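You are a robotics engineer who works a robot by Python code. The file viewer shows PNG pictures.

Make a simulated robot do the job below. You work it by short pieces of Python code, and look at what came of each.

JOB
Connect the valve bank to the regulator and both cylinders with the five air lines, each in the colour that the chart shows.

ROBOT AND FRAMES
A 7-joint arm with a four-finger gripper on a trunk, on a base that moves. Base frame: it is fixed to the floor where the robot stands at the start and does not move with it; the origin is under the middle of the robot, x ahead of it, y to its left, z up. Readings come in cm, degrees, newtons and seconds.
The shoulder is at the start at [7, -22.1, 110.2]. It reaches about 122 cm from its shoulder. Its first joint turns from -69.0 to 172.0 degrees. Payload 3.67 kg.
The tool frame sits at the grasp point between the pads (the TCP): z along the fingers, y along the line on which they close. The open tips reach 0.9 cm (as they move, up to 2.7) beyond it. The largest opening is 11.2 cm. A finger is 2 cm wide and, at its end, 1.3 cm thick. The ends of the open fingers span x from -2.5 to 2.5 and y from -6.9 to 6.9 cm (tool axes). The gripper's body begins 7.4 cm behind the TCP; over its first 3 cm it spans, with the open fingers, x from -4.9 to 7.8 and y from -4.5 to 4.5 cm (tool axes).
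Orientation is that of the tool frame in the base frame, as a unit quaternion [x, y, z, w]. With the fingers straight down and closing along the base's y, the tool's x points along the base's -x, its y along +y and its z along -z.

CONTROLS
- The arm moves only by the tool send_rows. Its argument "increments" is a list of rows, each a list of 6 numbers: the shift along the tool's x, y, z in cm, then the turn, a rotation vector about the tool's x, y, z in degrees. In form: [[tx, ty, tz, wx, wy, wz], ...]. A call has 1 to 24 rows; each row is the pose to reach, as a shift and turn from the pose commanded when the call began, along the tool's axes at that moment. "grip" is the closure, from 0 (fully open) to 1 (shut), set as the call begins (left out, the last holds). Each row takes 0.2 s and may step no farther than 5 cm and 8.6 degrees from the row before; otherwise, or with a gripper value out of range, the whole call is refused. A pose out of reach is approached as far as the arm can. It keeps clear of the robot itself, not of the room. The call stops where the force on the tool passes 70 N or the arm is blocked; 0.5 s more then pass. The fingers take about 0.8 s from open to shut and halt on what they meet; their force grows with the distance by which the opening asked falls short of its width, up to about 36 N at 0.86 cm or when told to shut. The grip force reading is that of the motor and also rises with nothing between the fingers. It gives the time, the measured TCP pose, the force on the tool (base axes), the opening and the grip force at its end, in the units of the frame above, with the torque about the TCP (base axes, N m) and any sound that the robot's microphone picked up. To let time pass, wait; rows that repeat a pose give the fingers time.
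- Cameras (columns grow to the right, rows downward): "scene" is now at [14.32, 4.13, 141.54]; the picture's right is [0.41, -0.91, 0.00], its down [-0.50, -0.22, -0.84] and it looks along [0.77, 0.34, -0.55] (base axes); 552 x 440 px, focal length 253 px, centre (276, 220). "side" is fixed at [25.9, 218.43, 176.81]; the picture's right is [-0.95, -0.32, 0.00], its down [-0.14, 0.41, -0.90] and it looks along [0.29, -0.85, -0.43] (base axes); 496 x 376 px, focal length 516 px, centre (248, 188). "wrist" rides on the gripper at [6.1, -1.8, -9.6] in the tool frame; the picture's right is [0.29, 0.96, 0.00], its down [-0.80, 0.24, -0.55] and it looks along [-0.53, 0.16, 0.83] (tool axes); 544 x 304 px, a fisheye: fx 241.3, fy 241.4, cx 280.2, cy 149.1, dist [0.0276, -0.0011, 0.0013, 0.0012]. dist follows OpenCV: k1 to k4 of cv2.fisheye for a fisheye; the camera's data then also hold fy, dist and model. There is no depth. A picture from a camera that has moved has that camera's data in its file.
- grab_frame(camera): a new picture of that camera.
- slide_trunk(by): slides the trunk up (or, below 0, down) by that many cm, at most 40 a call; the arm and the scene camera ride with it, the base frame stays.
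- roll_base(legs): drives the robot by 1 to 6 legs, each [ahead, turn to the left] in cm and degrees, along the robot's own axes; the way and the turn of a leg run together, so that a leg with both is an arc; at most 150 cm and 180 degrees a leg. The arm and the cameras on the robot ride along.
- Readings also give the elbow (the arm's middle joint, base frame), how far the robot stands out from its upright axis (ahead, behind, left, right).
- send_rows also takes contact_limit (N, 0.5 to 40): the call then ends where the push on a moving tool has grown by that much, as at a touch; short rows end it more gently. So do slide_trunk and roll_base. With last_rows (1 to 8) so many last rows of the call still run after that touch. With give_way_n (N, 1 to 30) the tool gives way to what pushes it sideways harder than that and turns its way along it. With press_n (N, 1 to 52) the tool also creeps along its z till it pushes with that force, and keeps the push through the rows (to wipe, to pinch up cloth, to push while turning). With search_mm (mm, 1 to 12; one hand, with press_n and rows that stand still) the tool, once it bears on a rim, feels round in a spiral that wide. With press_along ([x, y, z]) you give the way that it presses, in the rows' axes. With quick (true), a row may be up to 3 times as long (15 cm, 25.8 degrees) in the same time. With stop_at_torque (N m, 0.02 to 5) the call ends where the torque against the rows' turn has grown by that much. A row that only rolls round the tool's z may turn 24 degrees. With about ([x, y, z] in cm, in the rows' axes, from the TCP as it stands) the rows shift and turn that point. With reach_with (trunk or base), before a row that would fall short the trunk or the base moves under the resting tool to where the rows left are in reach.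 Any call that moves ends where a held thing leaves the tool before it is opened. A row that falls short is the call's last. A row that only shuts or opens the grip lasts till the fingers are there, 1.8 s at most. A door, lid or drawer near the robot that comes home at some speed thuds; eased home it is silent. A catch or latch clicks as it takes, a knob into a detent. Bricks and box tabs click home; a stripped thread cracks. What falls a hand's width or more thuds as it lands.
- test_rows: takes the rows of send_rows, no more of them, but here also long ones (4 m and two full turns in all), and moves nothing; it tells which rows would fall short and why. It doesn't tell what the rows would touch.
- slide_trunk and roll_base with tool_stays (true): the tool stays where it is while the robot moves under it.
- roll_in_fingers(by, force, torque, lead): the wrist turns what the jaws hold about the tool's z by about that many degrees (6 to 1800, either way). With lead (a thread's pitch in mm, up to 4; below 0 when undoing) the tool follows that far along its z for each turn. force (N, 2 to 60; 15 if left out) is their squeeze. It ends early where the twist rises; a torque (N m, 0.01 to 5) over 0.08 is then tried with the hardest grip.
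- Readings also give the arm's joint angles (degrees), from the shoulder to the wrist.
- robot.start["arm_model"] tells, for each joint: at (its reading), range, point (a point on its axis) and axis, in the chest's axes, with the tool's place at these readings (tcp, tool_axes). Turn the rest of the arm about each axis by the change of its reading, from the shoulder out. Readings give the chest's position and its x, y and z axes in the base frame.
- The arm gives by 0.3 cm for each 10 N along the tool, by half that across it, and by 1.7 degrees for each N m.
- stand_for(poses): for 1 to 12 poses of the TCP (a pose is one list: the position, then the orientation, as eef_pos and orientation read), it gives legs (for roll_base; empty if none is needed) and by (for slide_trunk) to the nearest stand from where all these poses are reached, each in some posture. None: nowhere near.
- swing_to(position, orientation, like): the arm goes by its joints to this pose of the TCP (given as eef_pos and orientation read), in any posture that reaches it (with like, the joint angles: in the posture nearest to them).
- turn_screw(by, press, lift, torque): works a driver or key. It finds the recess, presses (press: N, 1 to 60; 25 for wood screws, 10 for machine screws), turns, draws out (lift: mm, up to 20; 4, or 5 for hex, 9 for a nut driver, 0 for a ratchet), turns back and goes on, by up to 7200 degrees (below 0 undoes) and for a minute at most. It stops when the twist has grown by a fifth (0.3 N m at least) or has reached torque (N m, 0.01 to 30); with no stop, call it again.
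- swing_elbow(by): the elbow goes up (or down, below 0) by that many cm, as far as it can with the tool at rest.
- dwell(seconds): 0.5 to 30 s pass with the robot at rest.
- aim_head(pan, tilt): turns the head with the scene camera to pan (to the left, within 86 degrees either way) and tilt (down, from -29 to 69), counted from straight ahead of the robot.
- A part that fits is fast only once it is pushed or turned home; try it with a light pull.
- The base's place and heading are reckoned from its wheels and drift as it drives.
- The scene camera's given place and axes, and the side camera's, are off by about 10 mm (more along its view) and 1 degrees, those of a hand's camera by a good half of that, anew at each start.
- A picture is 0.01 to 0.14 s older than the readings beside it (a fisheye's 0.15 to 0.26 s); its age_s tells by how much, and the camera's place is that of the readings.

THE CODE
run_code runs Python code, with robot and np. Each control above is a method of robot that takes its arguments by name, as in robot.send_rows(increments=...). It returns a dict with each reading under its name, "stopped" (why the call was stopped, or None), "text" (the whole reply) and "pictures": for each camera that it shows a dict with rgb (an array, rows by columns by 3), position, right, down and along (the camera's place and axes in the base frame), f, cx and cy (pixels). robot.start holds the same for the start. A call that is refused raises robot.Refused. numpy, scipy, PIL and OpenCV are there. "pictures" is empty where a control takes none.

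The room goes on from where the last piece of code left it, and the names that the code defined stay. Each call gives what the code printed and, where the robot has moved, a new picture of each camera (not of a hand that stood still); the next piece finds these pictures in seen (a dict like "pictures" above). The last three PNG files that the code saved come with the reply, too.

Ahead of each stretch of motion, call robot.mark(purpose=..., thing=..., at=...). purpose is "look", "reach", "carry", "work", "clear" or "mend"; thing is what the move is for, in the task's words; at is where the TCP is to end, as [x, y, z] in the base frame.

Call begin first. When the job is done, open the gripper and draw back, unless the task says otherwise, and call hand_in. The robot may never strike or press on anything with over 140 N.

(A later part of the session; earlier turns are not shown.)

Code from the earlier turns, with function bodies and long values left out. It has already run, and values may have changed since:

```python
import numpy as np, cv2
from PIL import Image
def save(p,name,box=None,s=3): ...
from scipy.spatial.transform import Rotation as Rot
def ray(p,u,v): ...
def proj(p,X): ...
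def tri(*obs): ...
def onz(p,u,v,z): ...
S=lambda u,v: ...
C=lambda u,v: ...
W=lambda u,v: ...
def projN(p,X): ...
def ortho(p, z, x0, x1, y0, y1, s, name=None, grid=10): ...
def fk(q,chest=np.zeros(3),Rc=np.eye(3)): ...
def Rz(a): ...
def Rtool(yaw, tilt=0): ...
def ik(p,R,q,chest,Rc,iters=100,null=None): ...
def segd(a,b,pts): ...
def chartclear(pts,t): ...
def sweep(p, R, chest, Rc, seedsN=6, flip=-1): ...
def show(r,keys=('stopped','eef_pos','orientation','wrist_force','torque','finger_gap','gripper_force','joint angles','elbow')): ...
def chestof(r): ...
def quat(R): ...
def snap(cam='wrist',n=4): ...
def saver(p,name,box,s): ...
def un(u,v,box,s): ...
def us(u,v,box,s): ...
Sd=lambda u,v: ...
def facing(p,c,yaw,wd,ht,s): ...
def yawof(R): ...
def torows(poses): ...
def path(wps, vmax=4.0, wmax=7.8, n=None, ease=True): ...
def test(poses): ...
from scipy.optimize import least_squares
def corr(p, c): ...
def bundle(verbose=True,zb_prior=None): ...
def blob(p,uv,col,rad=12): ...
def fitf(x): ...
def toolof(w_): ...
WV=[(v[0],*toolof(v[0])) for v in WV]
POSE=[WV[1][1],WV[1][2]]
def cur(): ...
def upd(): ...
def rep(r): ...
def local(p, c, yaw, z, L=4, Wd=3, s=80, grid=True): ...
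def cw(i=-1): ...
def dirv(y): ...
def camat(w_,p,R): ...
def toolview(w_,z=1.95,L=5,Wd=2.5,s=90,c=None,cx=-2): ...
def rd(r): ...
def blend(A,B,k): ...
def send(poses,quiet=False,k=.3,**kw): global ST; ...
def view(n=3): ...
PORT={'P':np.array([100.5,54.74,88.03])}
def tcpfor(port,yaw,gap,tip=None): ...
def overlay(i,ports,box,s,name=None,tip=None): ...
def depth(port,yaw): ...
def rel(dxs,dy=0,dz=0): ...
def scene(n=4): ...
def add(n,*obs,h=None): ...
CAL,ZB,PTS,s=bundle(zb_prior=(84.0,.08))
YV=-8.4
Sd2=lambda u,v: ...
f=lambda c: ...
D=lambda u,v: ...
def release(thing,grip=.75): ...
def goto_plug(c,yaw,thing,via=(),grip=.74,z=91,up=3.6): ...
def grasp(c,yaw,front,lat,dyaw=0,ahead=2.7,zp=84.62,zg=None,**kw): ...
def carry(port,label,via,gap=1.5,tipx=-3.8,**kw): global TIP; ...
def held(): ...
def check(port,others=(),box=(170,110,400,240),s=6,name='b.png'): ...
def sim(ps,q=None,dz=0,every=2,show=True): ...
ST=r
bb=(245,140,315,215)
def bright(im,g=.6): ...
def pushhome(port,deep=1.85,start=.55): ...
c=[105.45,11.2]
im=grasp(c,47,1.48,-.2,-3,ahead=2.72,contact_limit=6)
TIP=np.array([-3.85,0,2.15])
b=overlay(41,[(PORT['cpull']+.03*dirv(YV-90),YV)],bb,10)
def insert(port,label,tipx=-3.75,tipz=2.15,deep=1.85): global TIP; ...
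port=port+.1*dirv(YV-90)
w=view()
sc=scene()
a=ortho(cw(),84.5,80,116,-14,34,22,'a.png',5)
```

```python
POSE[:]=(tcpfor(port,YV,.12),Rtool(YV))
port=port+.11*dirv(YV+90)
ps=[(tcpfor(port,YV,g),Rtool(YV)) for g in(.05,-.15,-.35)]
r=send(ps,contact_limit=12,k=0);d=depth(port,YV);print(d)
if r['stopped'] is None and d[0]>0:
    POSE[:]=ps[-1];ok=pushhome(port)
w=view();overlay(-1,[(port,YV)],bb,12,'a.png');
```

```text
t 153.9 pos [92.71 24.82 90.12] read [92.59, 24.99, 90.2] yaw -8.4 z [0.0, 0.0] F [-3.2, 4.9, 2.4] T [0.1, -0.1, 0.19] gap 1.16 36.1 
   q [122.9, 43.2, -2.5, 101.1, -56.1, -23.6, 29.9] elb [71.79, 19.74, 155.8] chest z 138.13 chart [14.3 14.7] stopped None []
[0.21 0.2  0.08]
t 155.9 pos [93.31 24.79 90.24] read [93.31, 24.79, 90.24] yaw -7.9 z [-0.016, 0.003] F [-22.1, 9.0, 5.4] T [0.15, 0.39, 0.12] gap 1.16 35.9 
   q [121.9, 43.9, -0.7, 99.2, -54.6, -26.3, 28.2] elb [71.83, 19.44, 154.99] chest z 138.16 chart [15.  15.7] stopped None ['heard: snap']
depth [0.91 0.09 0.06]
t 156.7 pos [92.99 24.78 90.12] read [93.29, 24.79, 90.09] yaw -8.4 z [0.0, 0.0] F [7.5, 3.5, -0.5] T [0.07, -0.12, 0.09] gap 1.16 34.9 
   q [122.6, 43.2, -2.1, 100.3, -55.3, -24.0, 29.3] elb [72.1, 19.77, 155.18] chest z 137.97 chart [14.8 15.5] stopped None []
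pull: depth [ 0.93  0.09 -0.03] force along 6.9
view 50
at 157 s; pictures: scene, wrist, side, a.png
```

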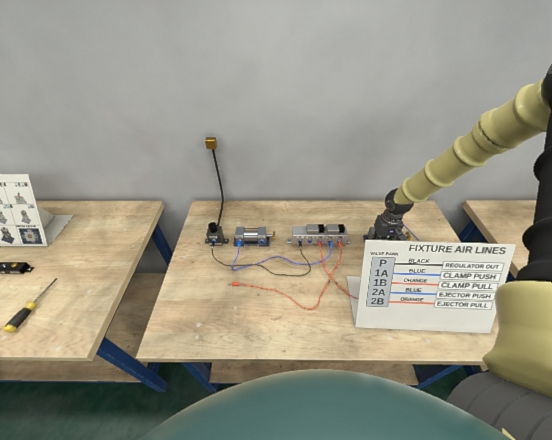

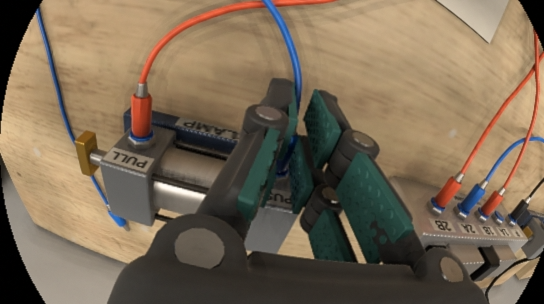

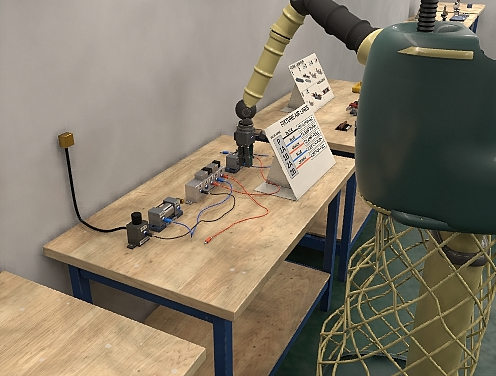

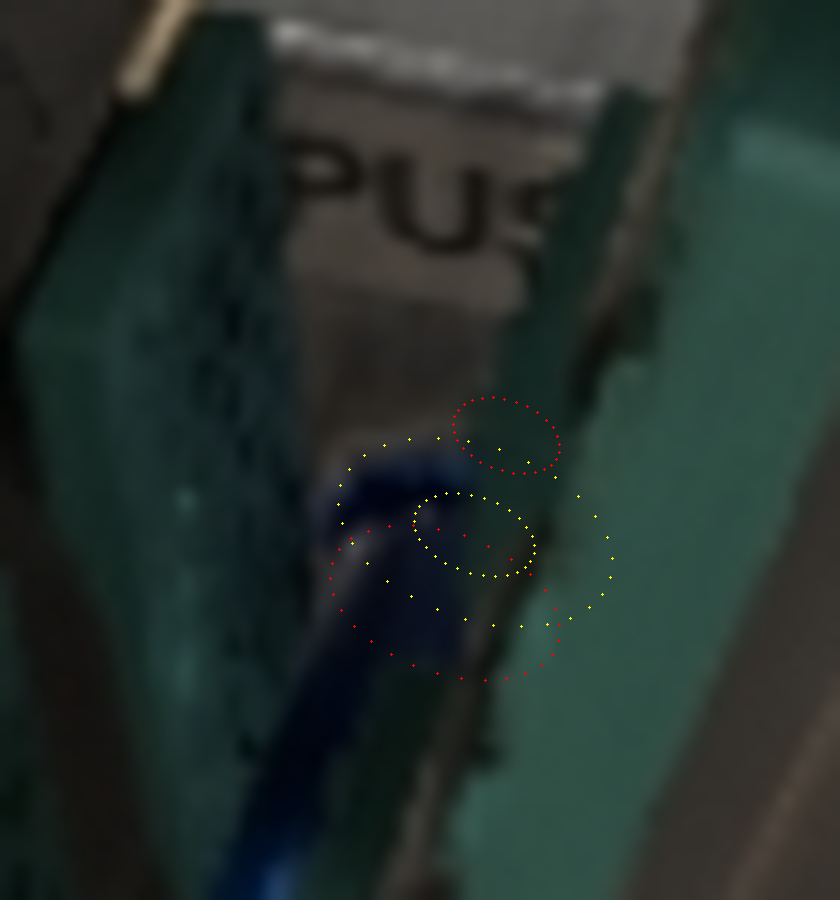

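```python
release('blue plug in clamp PUSH',grip=.77)
c=[109.3,7.15];g=np.array([*c,0])-1.62*dirv(19)
im=goto_plug(c,19,'other plug of the second blue air line',via=[(97,20,96.8,-2),(105.5,9,95.5,15)],grip=.72,up=4.5,z=91.5)
Image.fromarray(im).save('a.png')
```

```text
10
t 160.7 pos [107.76   6.56  91.51] read [107.75, 6.43, 91.52] yaw 19.0 z [-0.001, 0.0] F [0.2, -0.2, -0.1] T [-0.01, -0.01, -0.03] gap 3.1 0.0 
   q [105.4, 54.1, 21.5, 62.1, -46.8, -49.5, -25.5] elb [70.22, 14.09, 143.24] chest z 138.09 chart [22.5 32.4] stopped None []
view 51
at 161 s; pictures: scene, wrist, side, a.png
```

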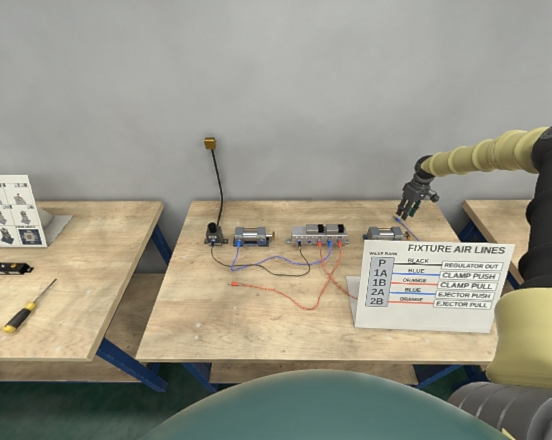

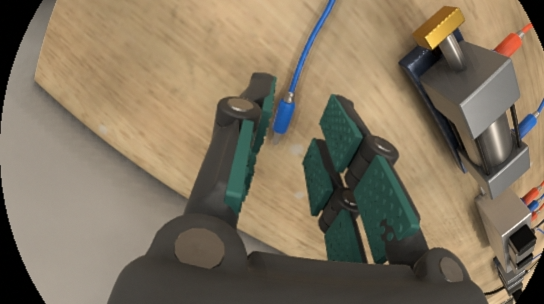

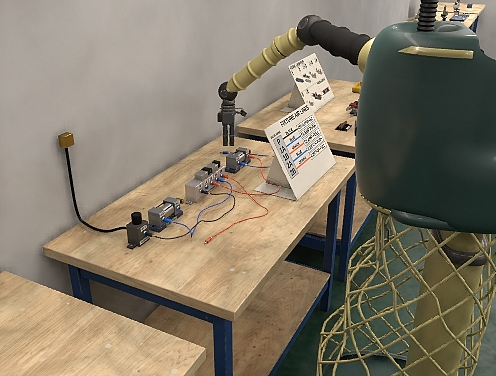

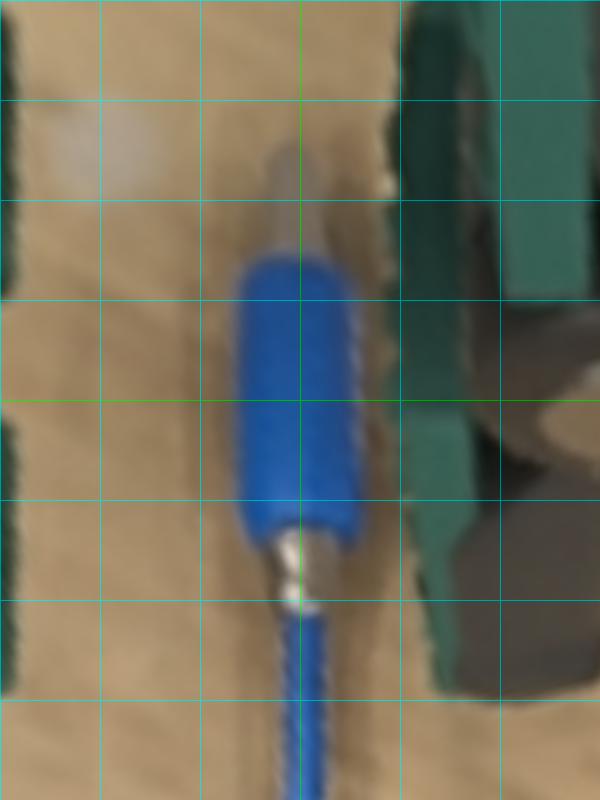

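```python
im=grasp(c,19,1.47,.04,1,ahead=2.72)
Image.fromarray(im).save('a.png')
if held():
    carry('1A','blue air line to valve bank port 1A',[(106.5,6.3,91.5,19),(99,6,98,12),(93,14,98.5,0),(93.2,31,97.5,YV),(94.6,49,94.5,YV),(95.2,51.4,91.5,YV)],tipx=-3.8,gap=1.0,vmax=3.8)
    check('1A',('P','1B','2A','2B'),box=(110,110,400,240),s=4.8)
    save(snap('side'),'c.png',(150,110,330,250),7)
```

```text
view 52
t 162.9 pos [107.8    6.62  86.77] read [107.8, 6.63, 86.66] yaw 20.0 z [-0.001, 0.0] F [0.3, -0.1, -0.5] T [0.01, 0.03, -0.02] gap 1.2 36.1 
   q [98.4, 52.5, 24.0, 57.9, -43.7, -47.4, -29.2] elb [71.77, 14.96, 139.4] chest z 138.08 chart [19.7 32.7] stopped None []
view 53
20 [95.35 51.36 90.08]
t 167.2 pos [95.28 51.38 90.05] read [95.11, 51.41, 89.98] yaw -8.4 z [-0.001, -0.001] F [-0.1, 0.1, -0.9] T [0.03, 0.0, 0.01] gap 1.2 35.5 
   q [116.6, 18.9, 8.1, 105.0, -55.7, -19.2, 56.9] elb [81.46, 40.7, 156.57] chest z 137.98 chart [17.6 18.2] stopped None []
view 54
at 167 s; pictures: scene, wrist, side, a.png, b.png, c.png
```

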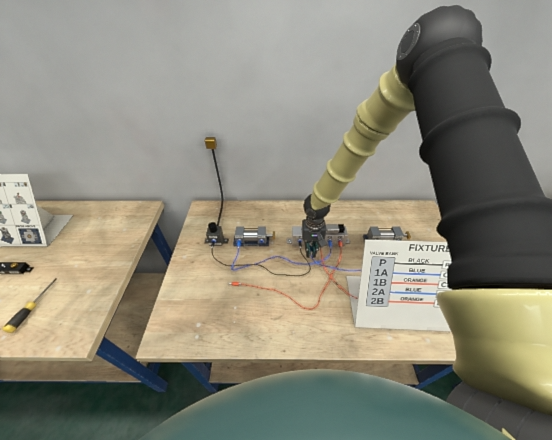

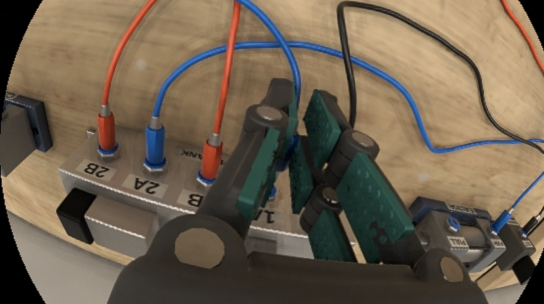

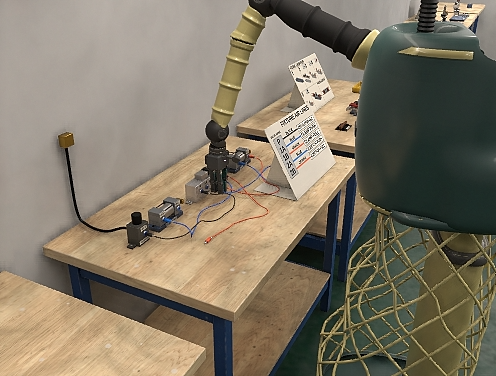

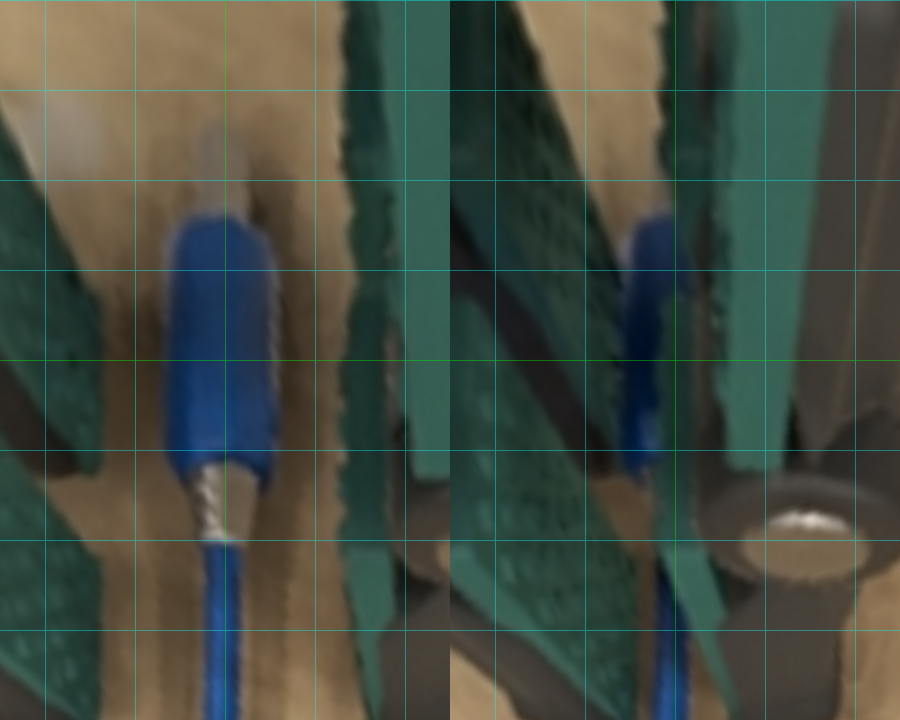

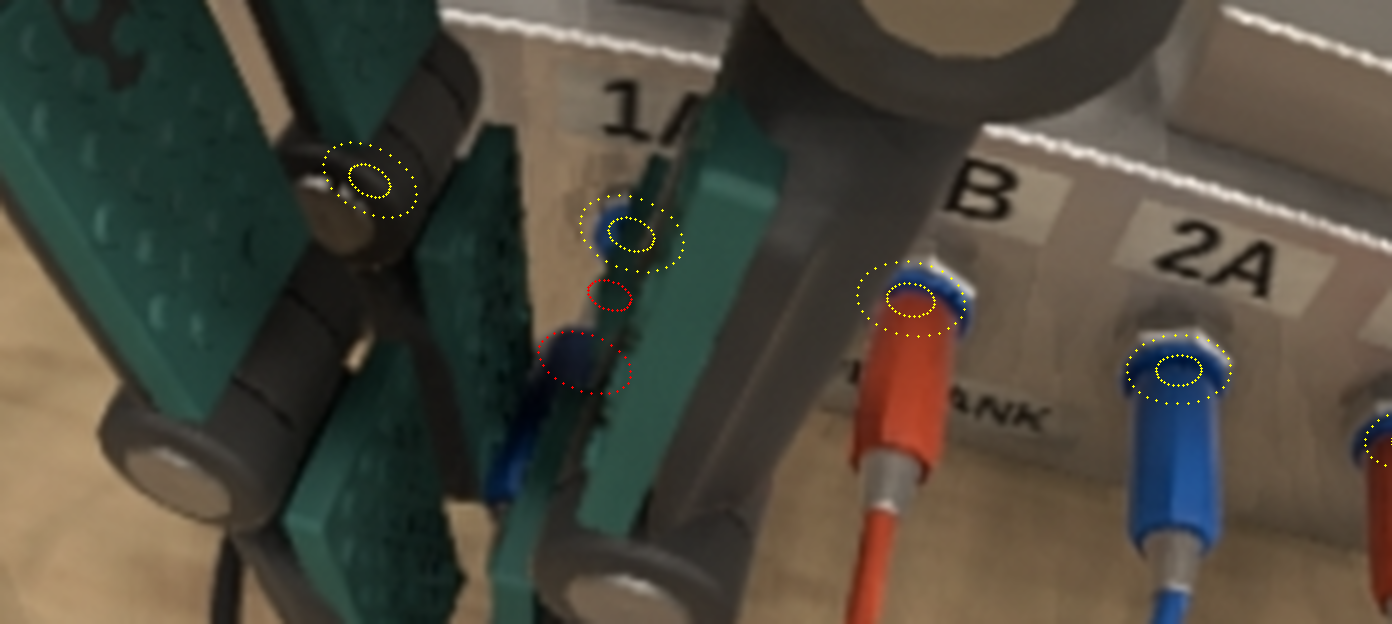

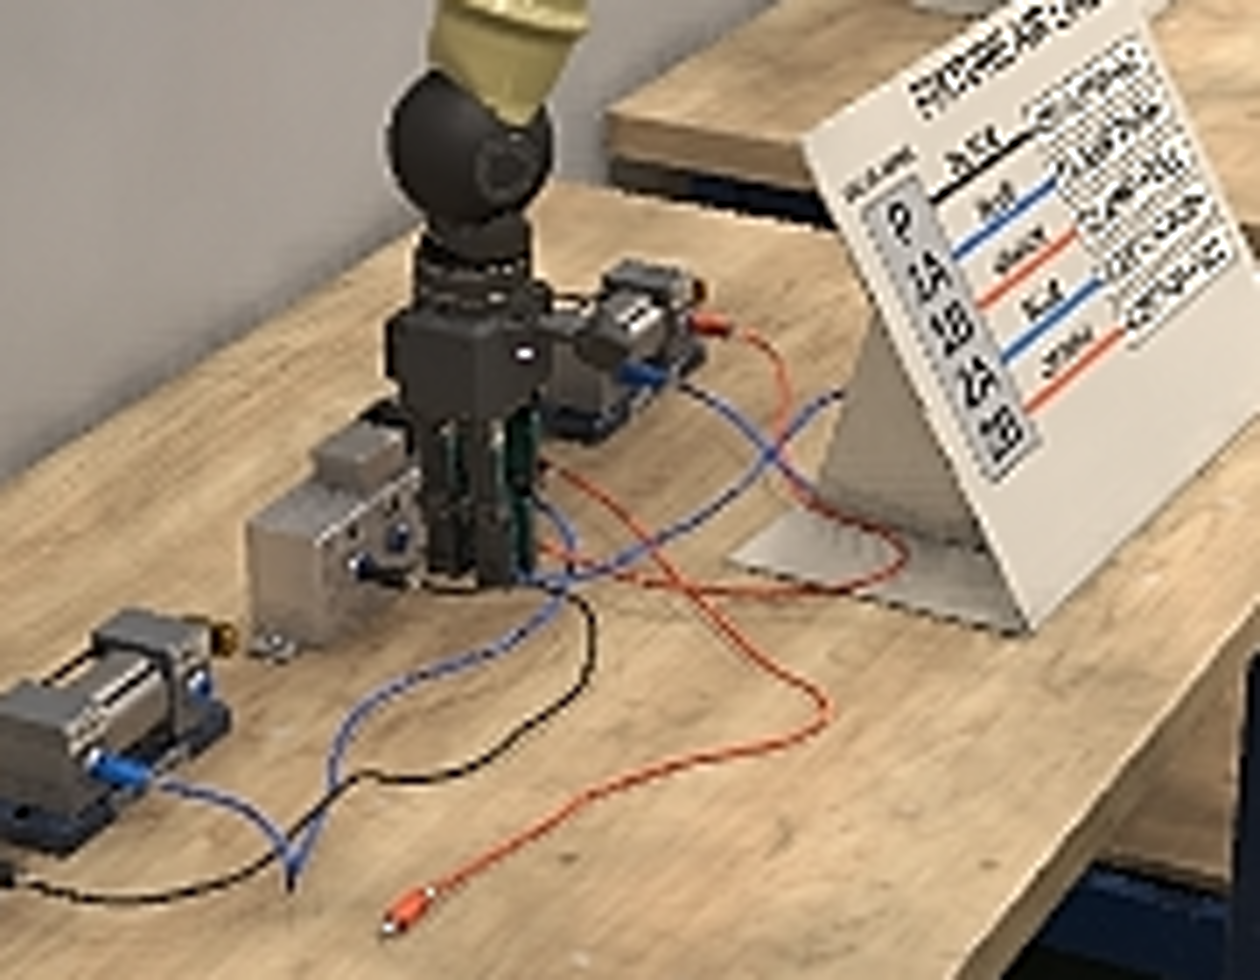

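```python
from scipy.ndimage import gaussian_filter,map_coordinates
def woodmask(im):
    f=im.astype(float);r,g,b=f[...,0],f[...,1],f[...,2]
    m=(r>105)&(r-b>38)&(r-g>12)&(r-g<48)&(g-b>15)
    return cv2.erode(m.astype(np.uint8),np.ones((9,9),np.uint8))>0
def hp(im,m):
    g=np.log(im.astype(float).mean(2)+5);mm=m.astype(float)
    return gaussian_filter(g,.9)-gaussian_filter(g*mm,6)/(gaussian_filter(mm,6)+1e-3)
def matches(qa,qb,box,step=2.5,half=1.6,s=14,R_=.8):
    # patches of the bench seen in qa (reference) and in qb
    A=ortho(qa,83.96,*box,s,None,0);B=ortho(qb,83.96,*box,s,None,0)
    ma,mb=woodmask(A),woodmask(B);ga,gb=hp(A,ma).astype(np.float32),hp(B,mb).astype(np.float32)
    h=int(half*s);k=int(R_*s);out=[]
    for i in range(h+k,A.shape[0]-h-k,int(step*s)):
        for j in range(h+k,A.shape[1]-h-k,int(step*s)):
            if not(ma[i-h:i+h+1,j-h:j+h+1].all() and mb[i-h-3:i+h+4,j-h-3:j+h+4].all()): continue
            cc=cv2.matchTemplate(gb[i-h-k:i+h+k+1,j-h-k:j+h+k+1],ga[i-h:i+h+1,j-h:j+h+1],cv2.TM_CCOEFF_NORMED)
            a,b=np.unravel_index(cc.argmax(),cc.shape)
            if cc.max()<.65 or a in(0,2*k) or b in(0,2*k): continue
            da=.5*(cc[a-1,b]-cc[a+1,b])/(cc[a-1,b]-2*cc[a,b]+cc[a+1,b]);db=.5*(cc[a,b-1]-cc[a,b+1])/(cc[a,b-1]-2*cc[a,b]+cc[a,b+1])
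            Xa=np.array([box[1]-i/s,box[3]-j/s,83.96]);Xb=Xa-np.array([a+da-k,b+db-k,0])/s
            out.append((Xa,projN(qb,Xb)))
    return out
def locate(i,refs,box):
    w_,p,R=WV[i];res=[]
    for j in refs:
        M=matches(cw(j),cw(i),box,step=1.2)
        if len(M)<8: print(j,'few',len(M));continue
        X=np.array([m[0] for m in M]);U=np.array([m[1] for m in M])
        f=lambda x:np.r_[x[3:]/.12,x[:3]/.5,((projN(corr(camat(w_,p+x[:3],Rot.from_rotvec(x[3:],degrees=True).as_matrix()@R),CAL),X)-U)/1.2).ravel()]
        s_=least_squares(f,np.zeros(6),loss='soft_l1');print('ref',j,len(M),'true pos',p+s_.x[:3],'shift',s_.x,'rms',round(np.std(s_.fun[6:])*1.2,2));res.append(p+s_.x[:3])
    return np.mean(res,0) if res else None
print(WV[54][1]);print(locate(54,[22,27,5,32,0],(82,108,28,75)))
print('check 27',WV[27][1]);locate(27,[22,5,32],(82,108,28,75))
```

```text
[95.23 51.39 90.03]
ref 22 11 true pos [95.07 51.5  90.56] shift [-0.15  0.12  0.53 -0.01 -0.   -0.  ] rms 0.26
ref 27 31 true pos [95.11 51.51 90.48] shift [-0.12  0.13  0.45 -0.07  0.01  0.15] rms 0.2
ref 5 20 true pos [95.13 51.55 90.52] shift [-0.09  0.16  0.49 -0.04  0.    0.06] rms 0.24
ref 32 26 true pos [95.07 51.44 90.46] shift [-0.16  0.06  0.43 -0.06  0.01  0.1 ] rms 0.21
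ref 0 23 true pos [95.04 51.4  90.61] shift [-0.19  0.01  0.58 -0.06  0.01  0.15] rms 0.25
[95.08 51.48 90.53]
check 27 [94.21 47.51 90.08]
ref 22 38 true pos [94.12 47.53 90.18] shift [-0.08  0.02  0.1   0.01 -0.01 -0.1 ] rms 0.13
ref 5 53 true pos [94.2  47.56 90.13] shift [-0.01  0.05  0.05  0.01 -0.01 -0.04] rms 0.09
ref 32 34 true pos [94.15 47.46 90.09] shift [-0.05 -0.05  0.01  0.01 -0.   -0.04] rms 0.09
at 167 s; pictures: none, as the robot has not moved
```

```python
for i,refs,box in [(37,[27,32,22],(80,108,25,70)),(38,[32,5,27],(80,105,15,50)),(47,[32,5],(80,105,15,50)),(50,[32,38],(80,105,5,50)),(52,[44,51],(98,125,-10,20))]:
    print('view',i,WV[i][1]);locate(i,refs,box)
Image.fromarray(np.hstack([toolview(WV[i][0],2.12,L=4,cx=-1.5,Wd=1.8) for i in(22,47,53,54)])).save('a.png')
g=robot.grab_frame(camera='wrist')['pictures']['wrist'];print(toolof(g)[0],ST['text'])
```

```text
view 37 [92.54 45.93 95.03]
ref 27 57 true pos [92.58 45.94 94.94] shift [ 0.04  0.01 -0.09  0.01 -0.01 -0.17] rms 0.19
ref 32 45 true pos [92.47 45.91 94.97] shift [-0.07 -0.02 -0.06  0.   -0.01 -0.04] rms 0.2
ref 22 24 true pos [92.41 45.98 95.12] shift [-0.12  0.05  0.09 -0.   -0.   -0.04] rms 0.28
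view 38 [89.68 16.39 90.03]
ref 32 48 true pos [89.88 16.44 89.86] shift [ 0.19  0.05 -0.17 -0.01  0.   -0.03] rms 0.13
ref 5 73 true pos [89.9  16.4  89.92] shift [ 0.22  0.02 -0.11  0.01  0.01 -0.04] rms 0.22
ref 27 64 true pos [89.95 16.47 89.87] shift [ 0.26  0.08 -0.17  0.    0.01 -0.02] rms 0.15
view 47 [91.55 25.24 89.98]
ref 32 14 true pos [91.61 25.46 90.09] shift [ 0.06  0.23  0.11 -0.01 -0.    0.03] rms 0.21
ref 5 27 true pos [91.67 25.55 90.08] shift [ 0.12  0.32  0.1  -0.01  0.    0.03] rms 0.14
view 50 [93.08 24.78 90.11]
ref 32 25 true pos [93.29 24.89 90.26] shift [0.21 0.1  0.15 0.   0.   0.08] rms 0.28
ref 38 80 true pos [93.17 24.98 90.39] shift [0.1  0.2  0.27 0.01 0.01 0.41] rms 0.23
view 52 [107.83   6.65  86.85]
ref 44 27 true pos [107.87   6.66  86.65] shift [ 0.05  0.01 -0.2   0.    0.01 -0.  ] rms 0.13
ref 51 74 true pos [107.87   6.61  86.74] shift [ 0.04 -0.04 -0.11 -0.01  0.01 -0.02] rms 0.16
[95.02 51.55 90.09] clock: 167.2
eef_pos: [95.11, 51.41, 89.98]
orientation: [0.073, 0.997, -0.002, -0.001]
wrist_force: [-0.1, 0.1, -0.9]
torque: [0.03, 0.0, 0.01]
finger_gap: 1.2
gripper_force: 35.5
joint angles: [116.6, 18.9, 8.1, 105.0, -55.7, -19.2, 56.9]
elbow: [81.46, 40.7, 156.57]
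joints allow a turn about the tool's z of: [220.0, -240.0]
trunk travel left (down, up): [-82.9, 1.1]
robot x, y, heading: [23.66, 71.15, 7.8]
stands out: [75.1, 28.0, 30.0, 46.6]
chest position: [23.68, 71.38, 137.98]
chest axes: [[0.9907, 0.1359, -0.0004], [-0.1359, 0.9907, 0.0006], [0.0004, -0.0006, 1.0]]
head pan, tilt: [-15.0, 44.9]
at 167 s; pictures: a.png
```

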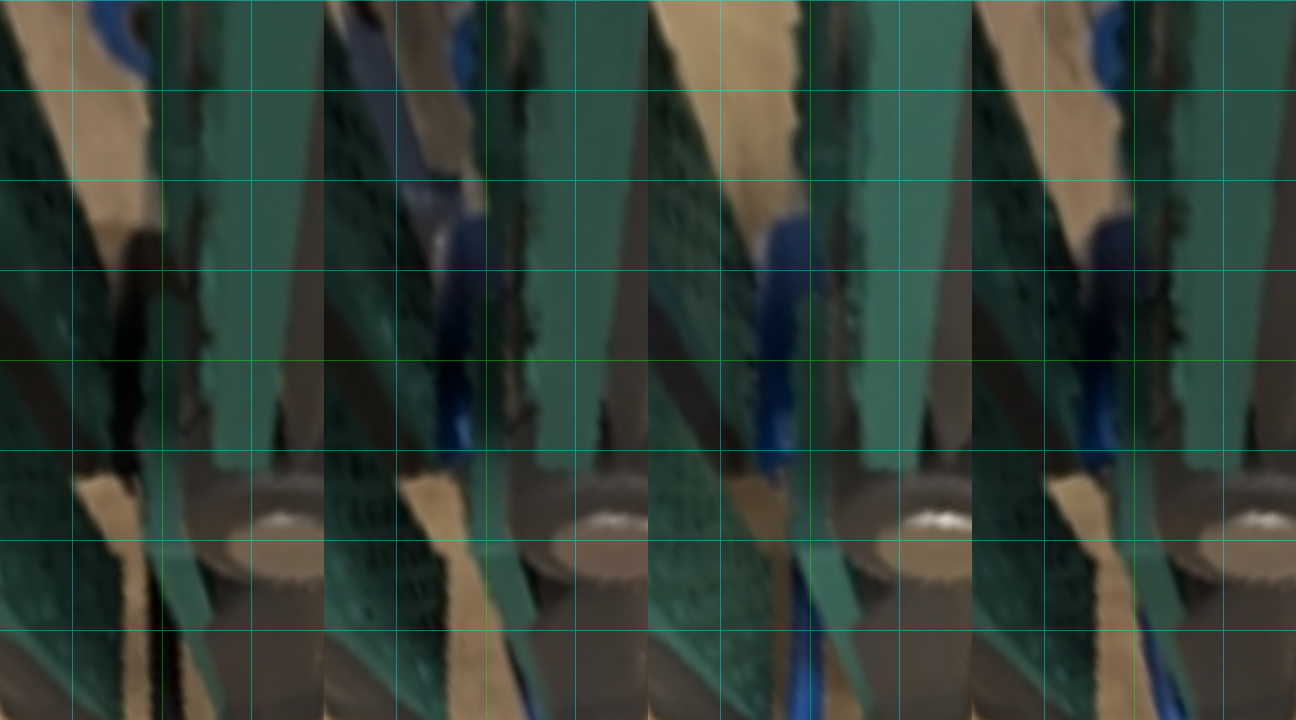

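```python
TIP=np.array([-3.85,0,2.05]);port=PORT['1A']
r=robot.dwell(seconds=.5);ST=r;rep(r)
w=view();locate(len(WV)-1,[22,27,5,32],(82,108,28,75))
a=overlay(-1,[(PORT[n],YV) for n in('1A','1B','2A','2B')],(110,130,330,230),6,'a.png')
```

```text
t 167.7 pos [95.28 51.38 90.05] read [95.06, 51.54, 90.02] yaw -8.4 z [-0.001, -0.001] F [0.3, -0.2, 0.1] T [-0.02, 0.01, 0.01] gap 1.2 35.7 
   q [116.7, 18.8, 8.0, 105.0, -55.7, -19.2, 56.9] elb [81.46, 40.7, 156.57] chest z 137.98 chart [17.6 18.2] stopped None ['mean force: [0.17, -0.07, -0.43]']
view 55
ref 22 24 true pos [95.13 51.55 90.12] shift [-0.08  0.12  0.08 -0.02  0.01 -0.01] rms 0.13
ref 27 28 true pos [95.18 51.52 90.04] shift [-0.03  0.1  -0.   -0.04 -0.01  0.11] rms 0.12
ref 5 21 true pos [95.18 51.58 90.09] shift [-0.03  0.15  0.05 -0.01 -0.01  0.06] rms 0.12
ref 32 24 true pos [95.14 51.46 90.02] shift [-0.07  0.03 -0.02 -0.03  0.    0.05] rms 0.13
at 168 s; pictures: scene, wrist, side, a.png
```

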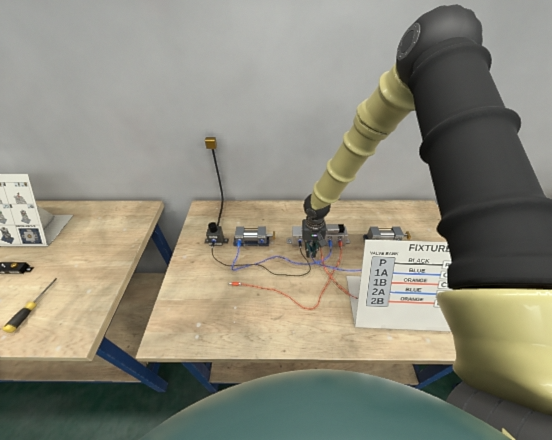

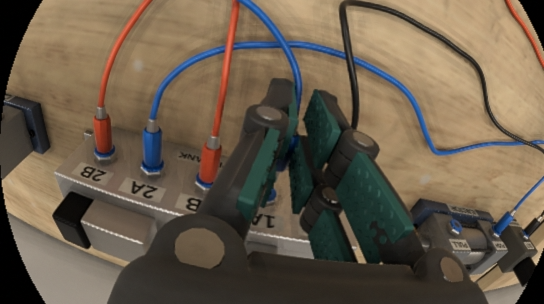

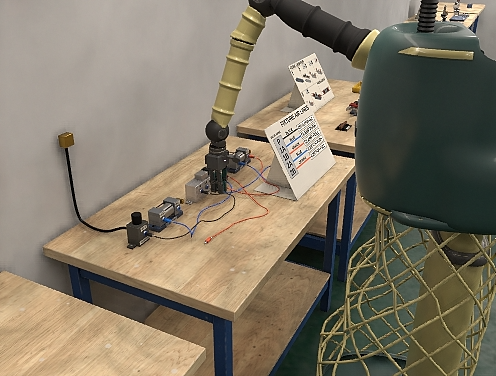

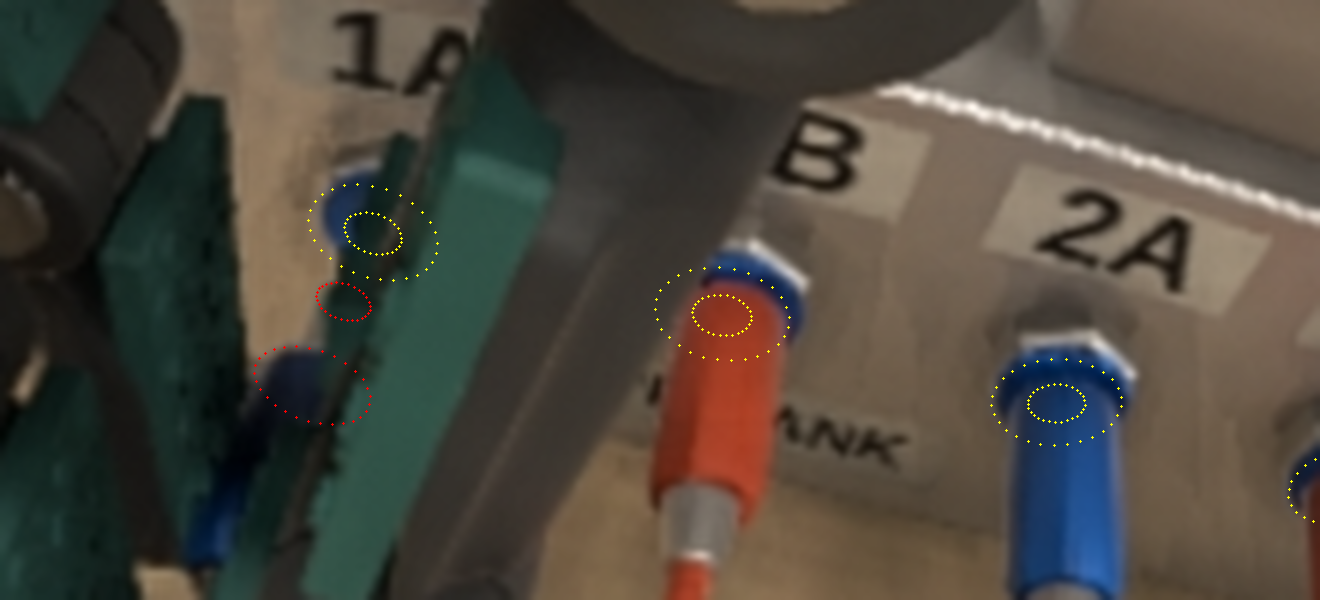

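```python
POSE[0]=np.array([95.15,51.55,90.06])
ok=insert(PORT['1A'],'blue plug into port 1A',tipx=-3.85,tipz=2.06)
w=view();sc=scene();ortho(sc,84.6,62,112,25,95,19,'a.png',5);
```

```text
entry depth [ 0.32 -0.17 -0.06] [-3.4, 2.5, 0.7] None
t 171.2 pos [97.37 51.   90.02] read [97.37, 51.0, 90.02] yaw -8.3 z [-0.012, -0.003] F [-22.3, 3.8, 4.1] T [0.07, 0.33, 0.03] gap 1.2 36.1 
   q [115.2, 21.4, 10.7, 101.0, -53.8, -23.8, 52.7] elb [81.27, 38.35, 155.26] chest z 138.02 chart [18.8 19.9] stopped None ['heard: snap']
depth [ 1.08 -0.07 -0.04]
t 172.0 pos [96.96 51.13 90.02] read [97.44, 50.9, 90.05] yaw -8.4 z [0.0, 0.0] F [6.3, 0.9, 1.9] T [0.0, -0.18, 0.05] gap 1.2 35.8 
   q [115.6, 20.7, 9.8, 102.0, -55.5, -21.9, 54.9] elb [81.06, 38.77, 156.02] chest z 138.03 chart [18.6 19.6] stopped None []
pull: depth [ 1.2  -0.14  0.05] force along 6.1
view 56
at 172 s; pictures: scene, wrist, side, a.png
```

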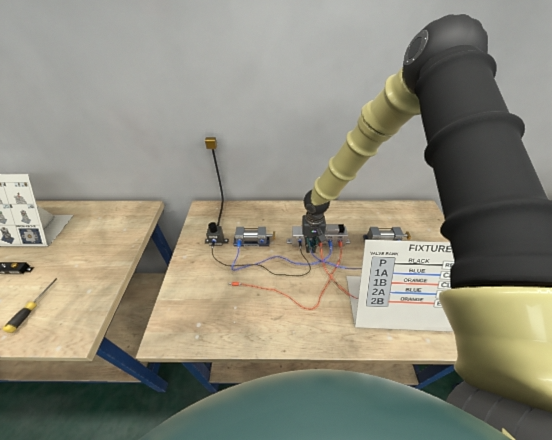

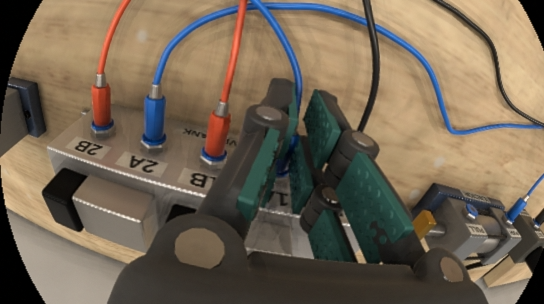

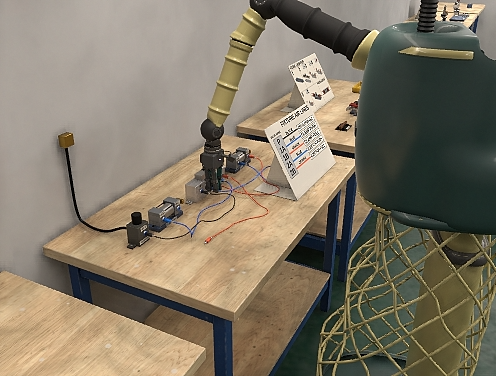

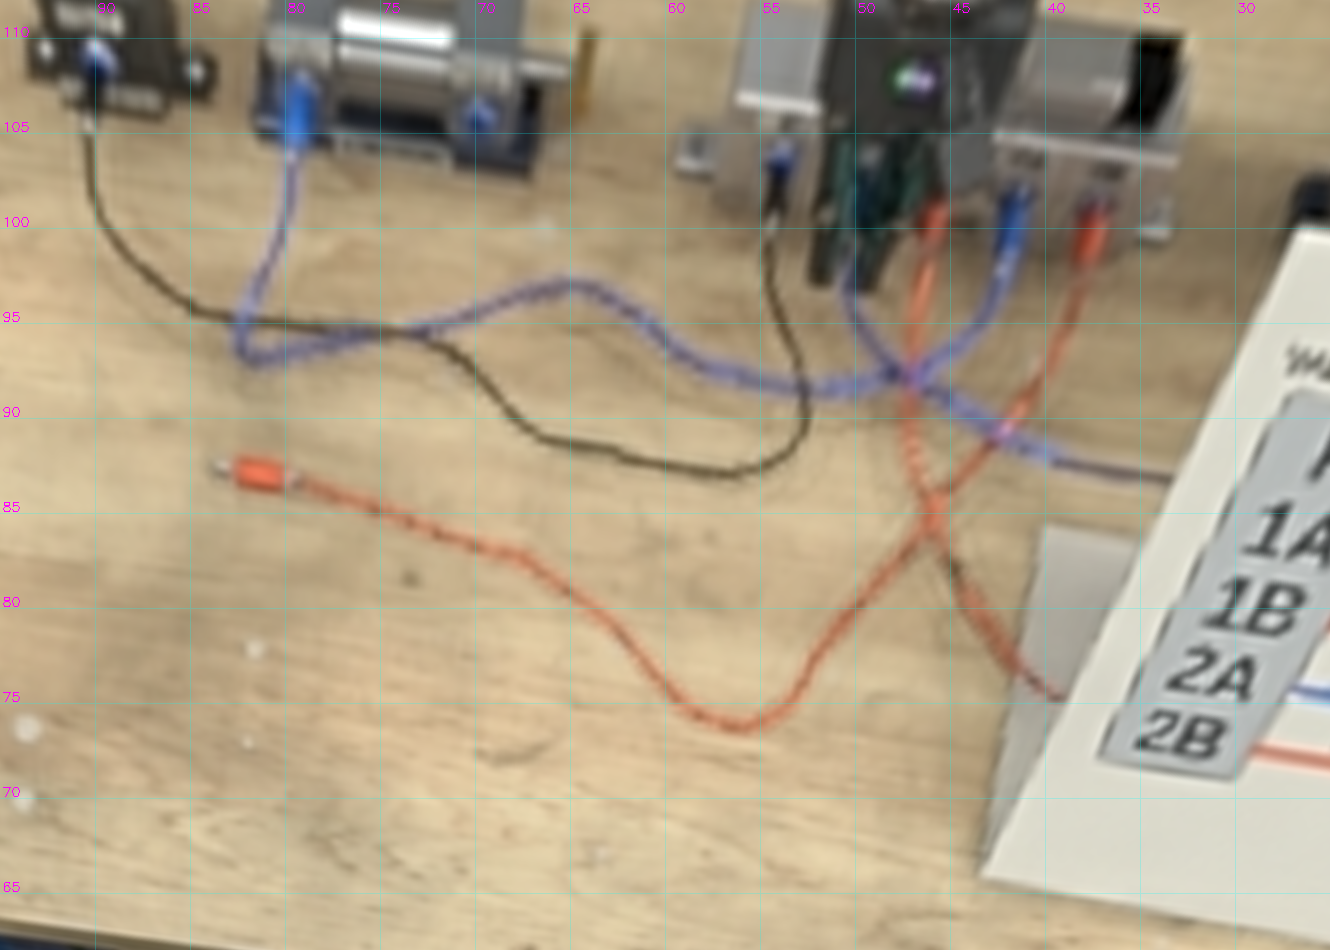

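```python
release('blue plug in port 1A',grip=.77)
c=[87.1,81.3];g=np.array([*c,0])-1.62*dirv(83)
p,R=cur();sim(path([(p[0]-.3,p[1],p[2]+3.8,YV),(91,67,95.5,40),(g[0],g[1],91,83),(g[0],g[1],86.8,83)]),every=5)
im=goto_plug(c,83,'last plug of the second orange air line',via=[(91,67,95.5,40)],grip=.72,up=3.8)
Image.fromarray(im).save('a.png')
```

```text
[97. 51. 91.] -8 [117.  21.  10. 103. -55. -23.  54.] [ 81.  38. 157.] [19.  19.6] 0.0
[93. 61. 95.] 23 [120.  16.  17. 110. -63. -25.  41.] [ 80.  43. 160.] [24.5 23.9] 0.0
[89. 73. 95.] 61 [117.  10.  26. 110. -71. -29.  20.] [ 82.  50. 158.] [31.9 33.2] 0.0
[87. 80. 87.] 83 [108.   3.  28. 104. -78. -28.   8.] [ 84.  56. 151.] [33.3 39.1] 0.0
min clearance [19.  19.3]
15
t 176.1 pos [86.89 79.63 90.93] read [86.86, 79.49, 90.76] yaw 83.0 z [0.0, -0.001] F [0.0, -0.3, -0.4] T [0.01, -0.01, 0.01] gap 3.17 0.1 
   q [111.6, 4.3, 29.5, 106.5, -75.5, -30.2, 6.0] elb [82.84, 55.33, 154.13] chest z 137.95 chart [34.6 38.9] stopped None []
view 57
at 176 s; pictures: scene, wrist, side, a.png
```

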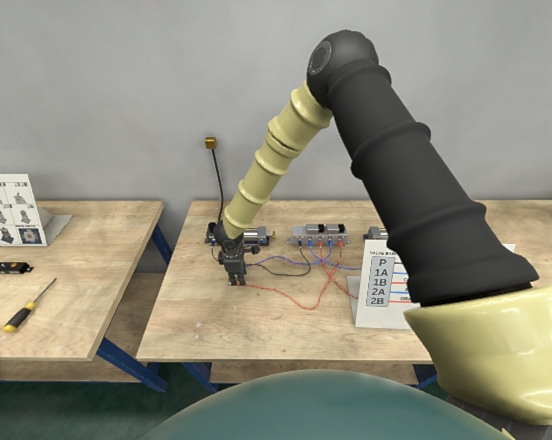

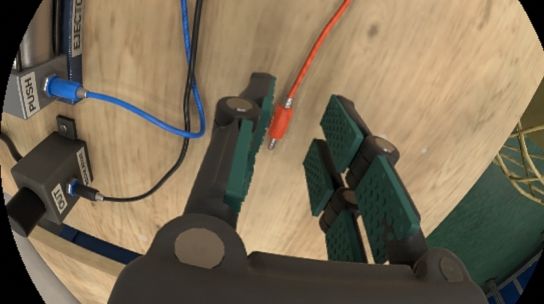

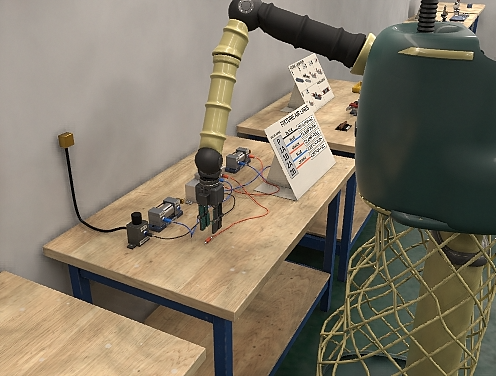

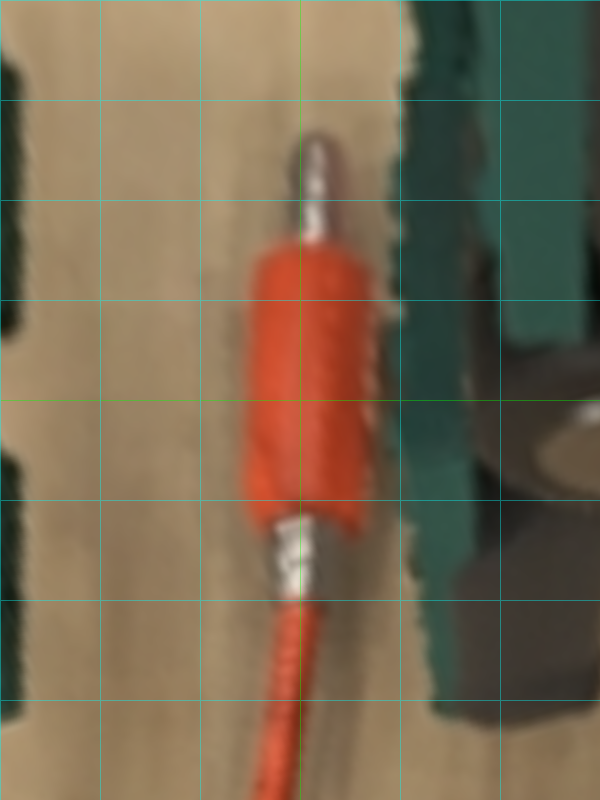

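```python
im=grasp(c,83,1.58,-.14,-2,ahead=2.72)
Image.fromarray(im).save('a.png')
if held():
    TIP=np.array([-3.8,0,2.14]);t=tcpfor(PORT['epull'],YV,1.0)
    robot.mark(purpose='carry',thing='orange air line to ejector PULL',at=tcpfor(PORT['epull'],YV,-1.0).round(1).tolist())
    ps=path([(87.3,79,90.3,73),(91.5,74,93,32),(96.3,71,91,-3),(*t,YV)]);ps=ps+[ps[-1]];test(ps)
    send(ps);view()
    locate(len(WV)-1,[11,12,0,22],(85,110,55,92))
    check('epull',(),box=(200,110,400,240),s=6.5)
    print('grasp view',WV[-2][1]);locate(len(WV)-2,[57,29,30,0],(75,100,65,95))
```

```text
view 58
t 178.3 pos [86.96 79.78 86.82] read [86.97, 79.73, 86.81] yaw 81.1 z [0.0, -0.001] F [0.1, -0.7, -0.4] T [0.0, -0.01, 0.01] gap 1.2 35.8 
   q [107.7, 2.6, 27.9, 103.5, -77.5, -28.1, 9.2] elb [83.86, 56.63, 150.93] chest z 138.2 chart [33.6 39.3] stopped None []
view 59
every row is in reach
t 181.7 pos [98.26 70.62 90.08] read [98.22, 70.6, 90.0] yaw -8.4 z [0.001, -0.001] F [0.1, -0.7, -0.7] T [0.02, 0.02, 0.01] gap 1.2 36.3 
   q [112.1, 6.1, 18.8, 96.0, -50.9, -26.0, 65.7] elb [83.05, 52.69, 154.28] chest z 137.92 chart [31.  34.4] stopped None []
view 60
11 few 7
ref 12 12 true pos [98.15 70.64 90.  ] shift [-0.09  0.03 -0.06  0.01  0.   -0.01] rms 0.11
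0 few 6
22 few 4
grasp view [86.96 79.77 86.81]
ref 57 21 true pos [86.95 79.79 86.7 ] shift [-0.01  0.02 -0.12  0.   -0.02  0.18] rms 0.27
29 few 4
30 few 0
0 few 0
at 182 s; pictures: scene, wrist, side, a.png, b.png
```

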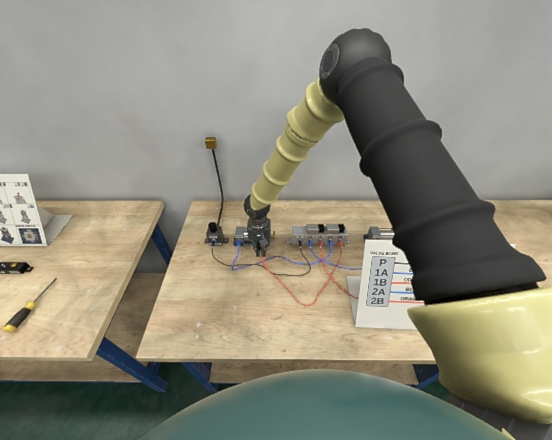

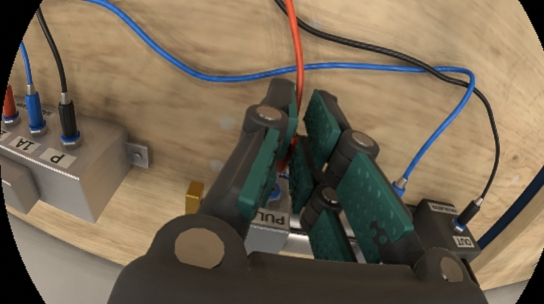

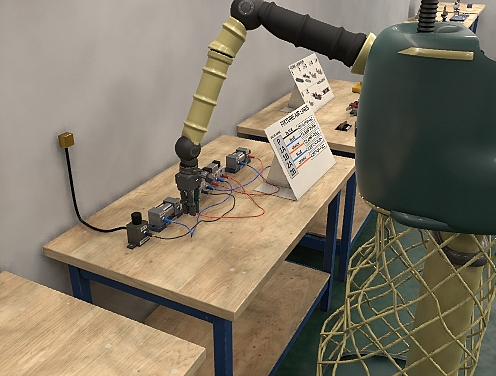

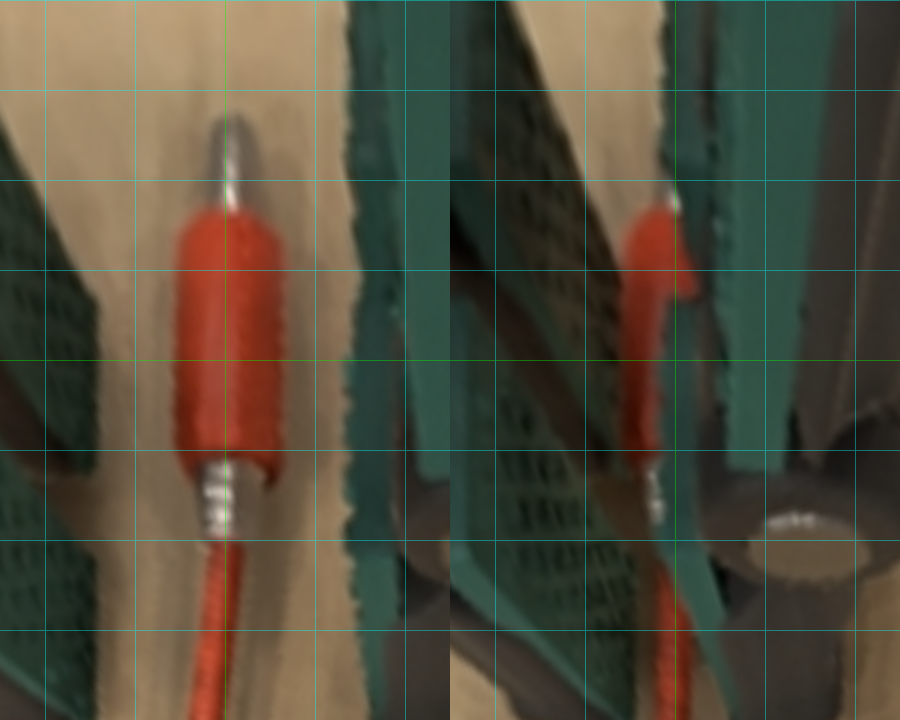

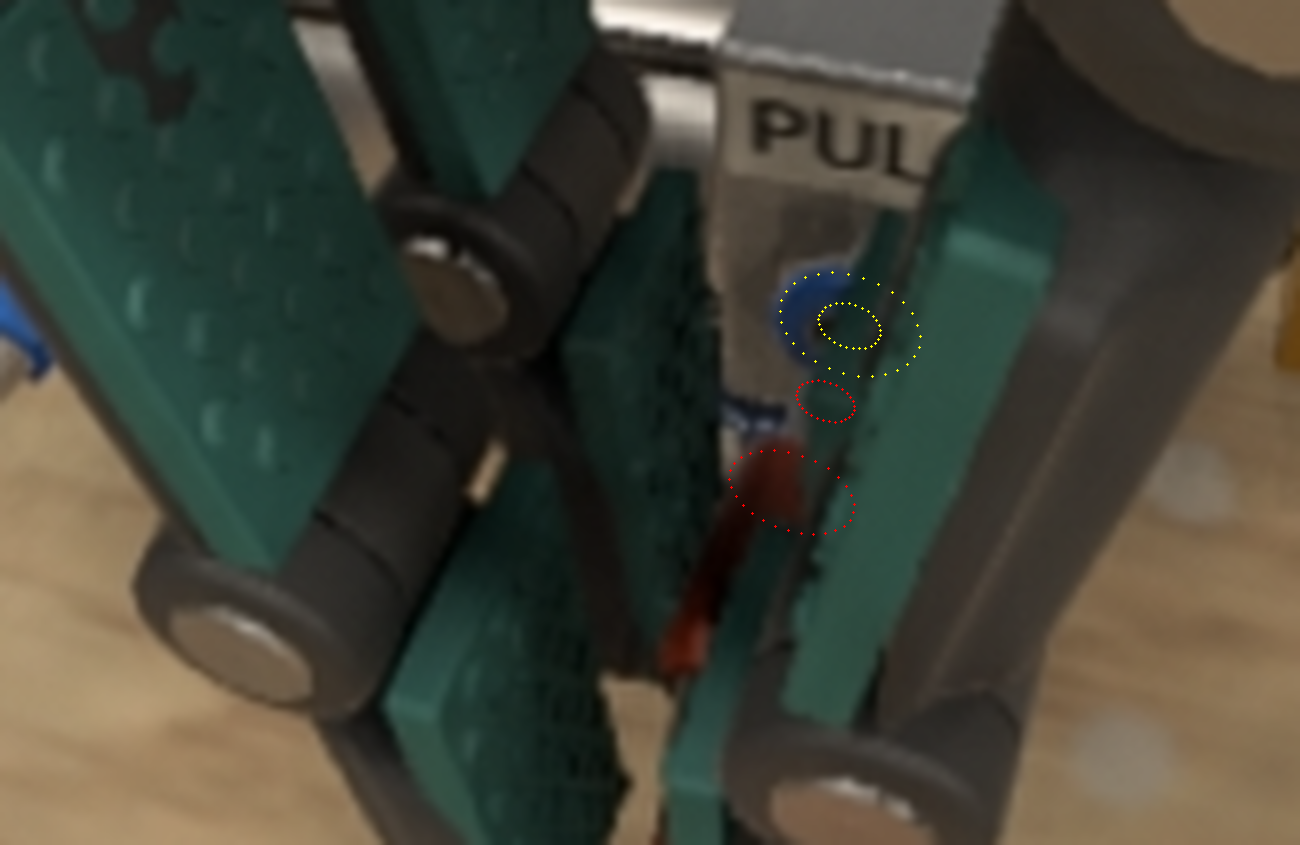

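```python
ok=insert(PORT['epull']+.03*dirv(YV+90),'orange plug into ejector PULL',tipx=-3.87,tipz=2.06)
w=view();overlay(-1,[(PORT['epull'],YV)],bb,12,'a.png');
```

```text
entry depth [-0.08 -0.15 -0.15] [-0.4, 0.1, 2.1] stopped in row 5: the force on the tool changed by as much as was asked; the commanded pose now lies on the row's line, as far along as the tool got
t 183.3 pos [99.09 70.38 89.89] read [99.09, 70.38, 89.89] yaw -8.3 z [-0.0, -0.002] F [-0.4, 0.1, 2.1] T [-0.02, -0.12, 0.05] gap 1.2 36.0 
   q [111.5, 6.9, 19.5, 94.5, -50.2, -27.4, 64.0] elb [82.97, 52.12, 153.83] chest z 137.92 chart [31.  34.8] stopped stopped in row 5: the force on the tool changed by as much as was asked; the commanded pose now lies on the row's line, as far along as the tool got ["stopped in row 5: the force on the tool changed by as much as was asked; the commanded pose now lies on the row's line, as far along as the tool got"]
RIM
view 61
at 183 s; pictures: scene, wrist, side, a.png
```

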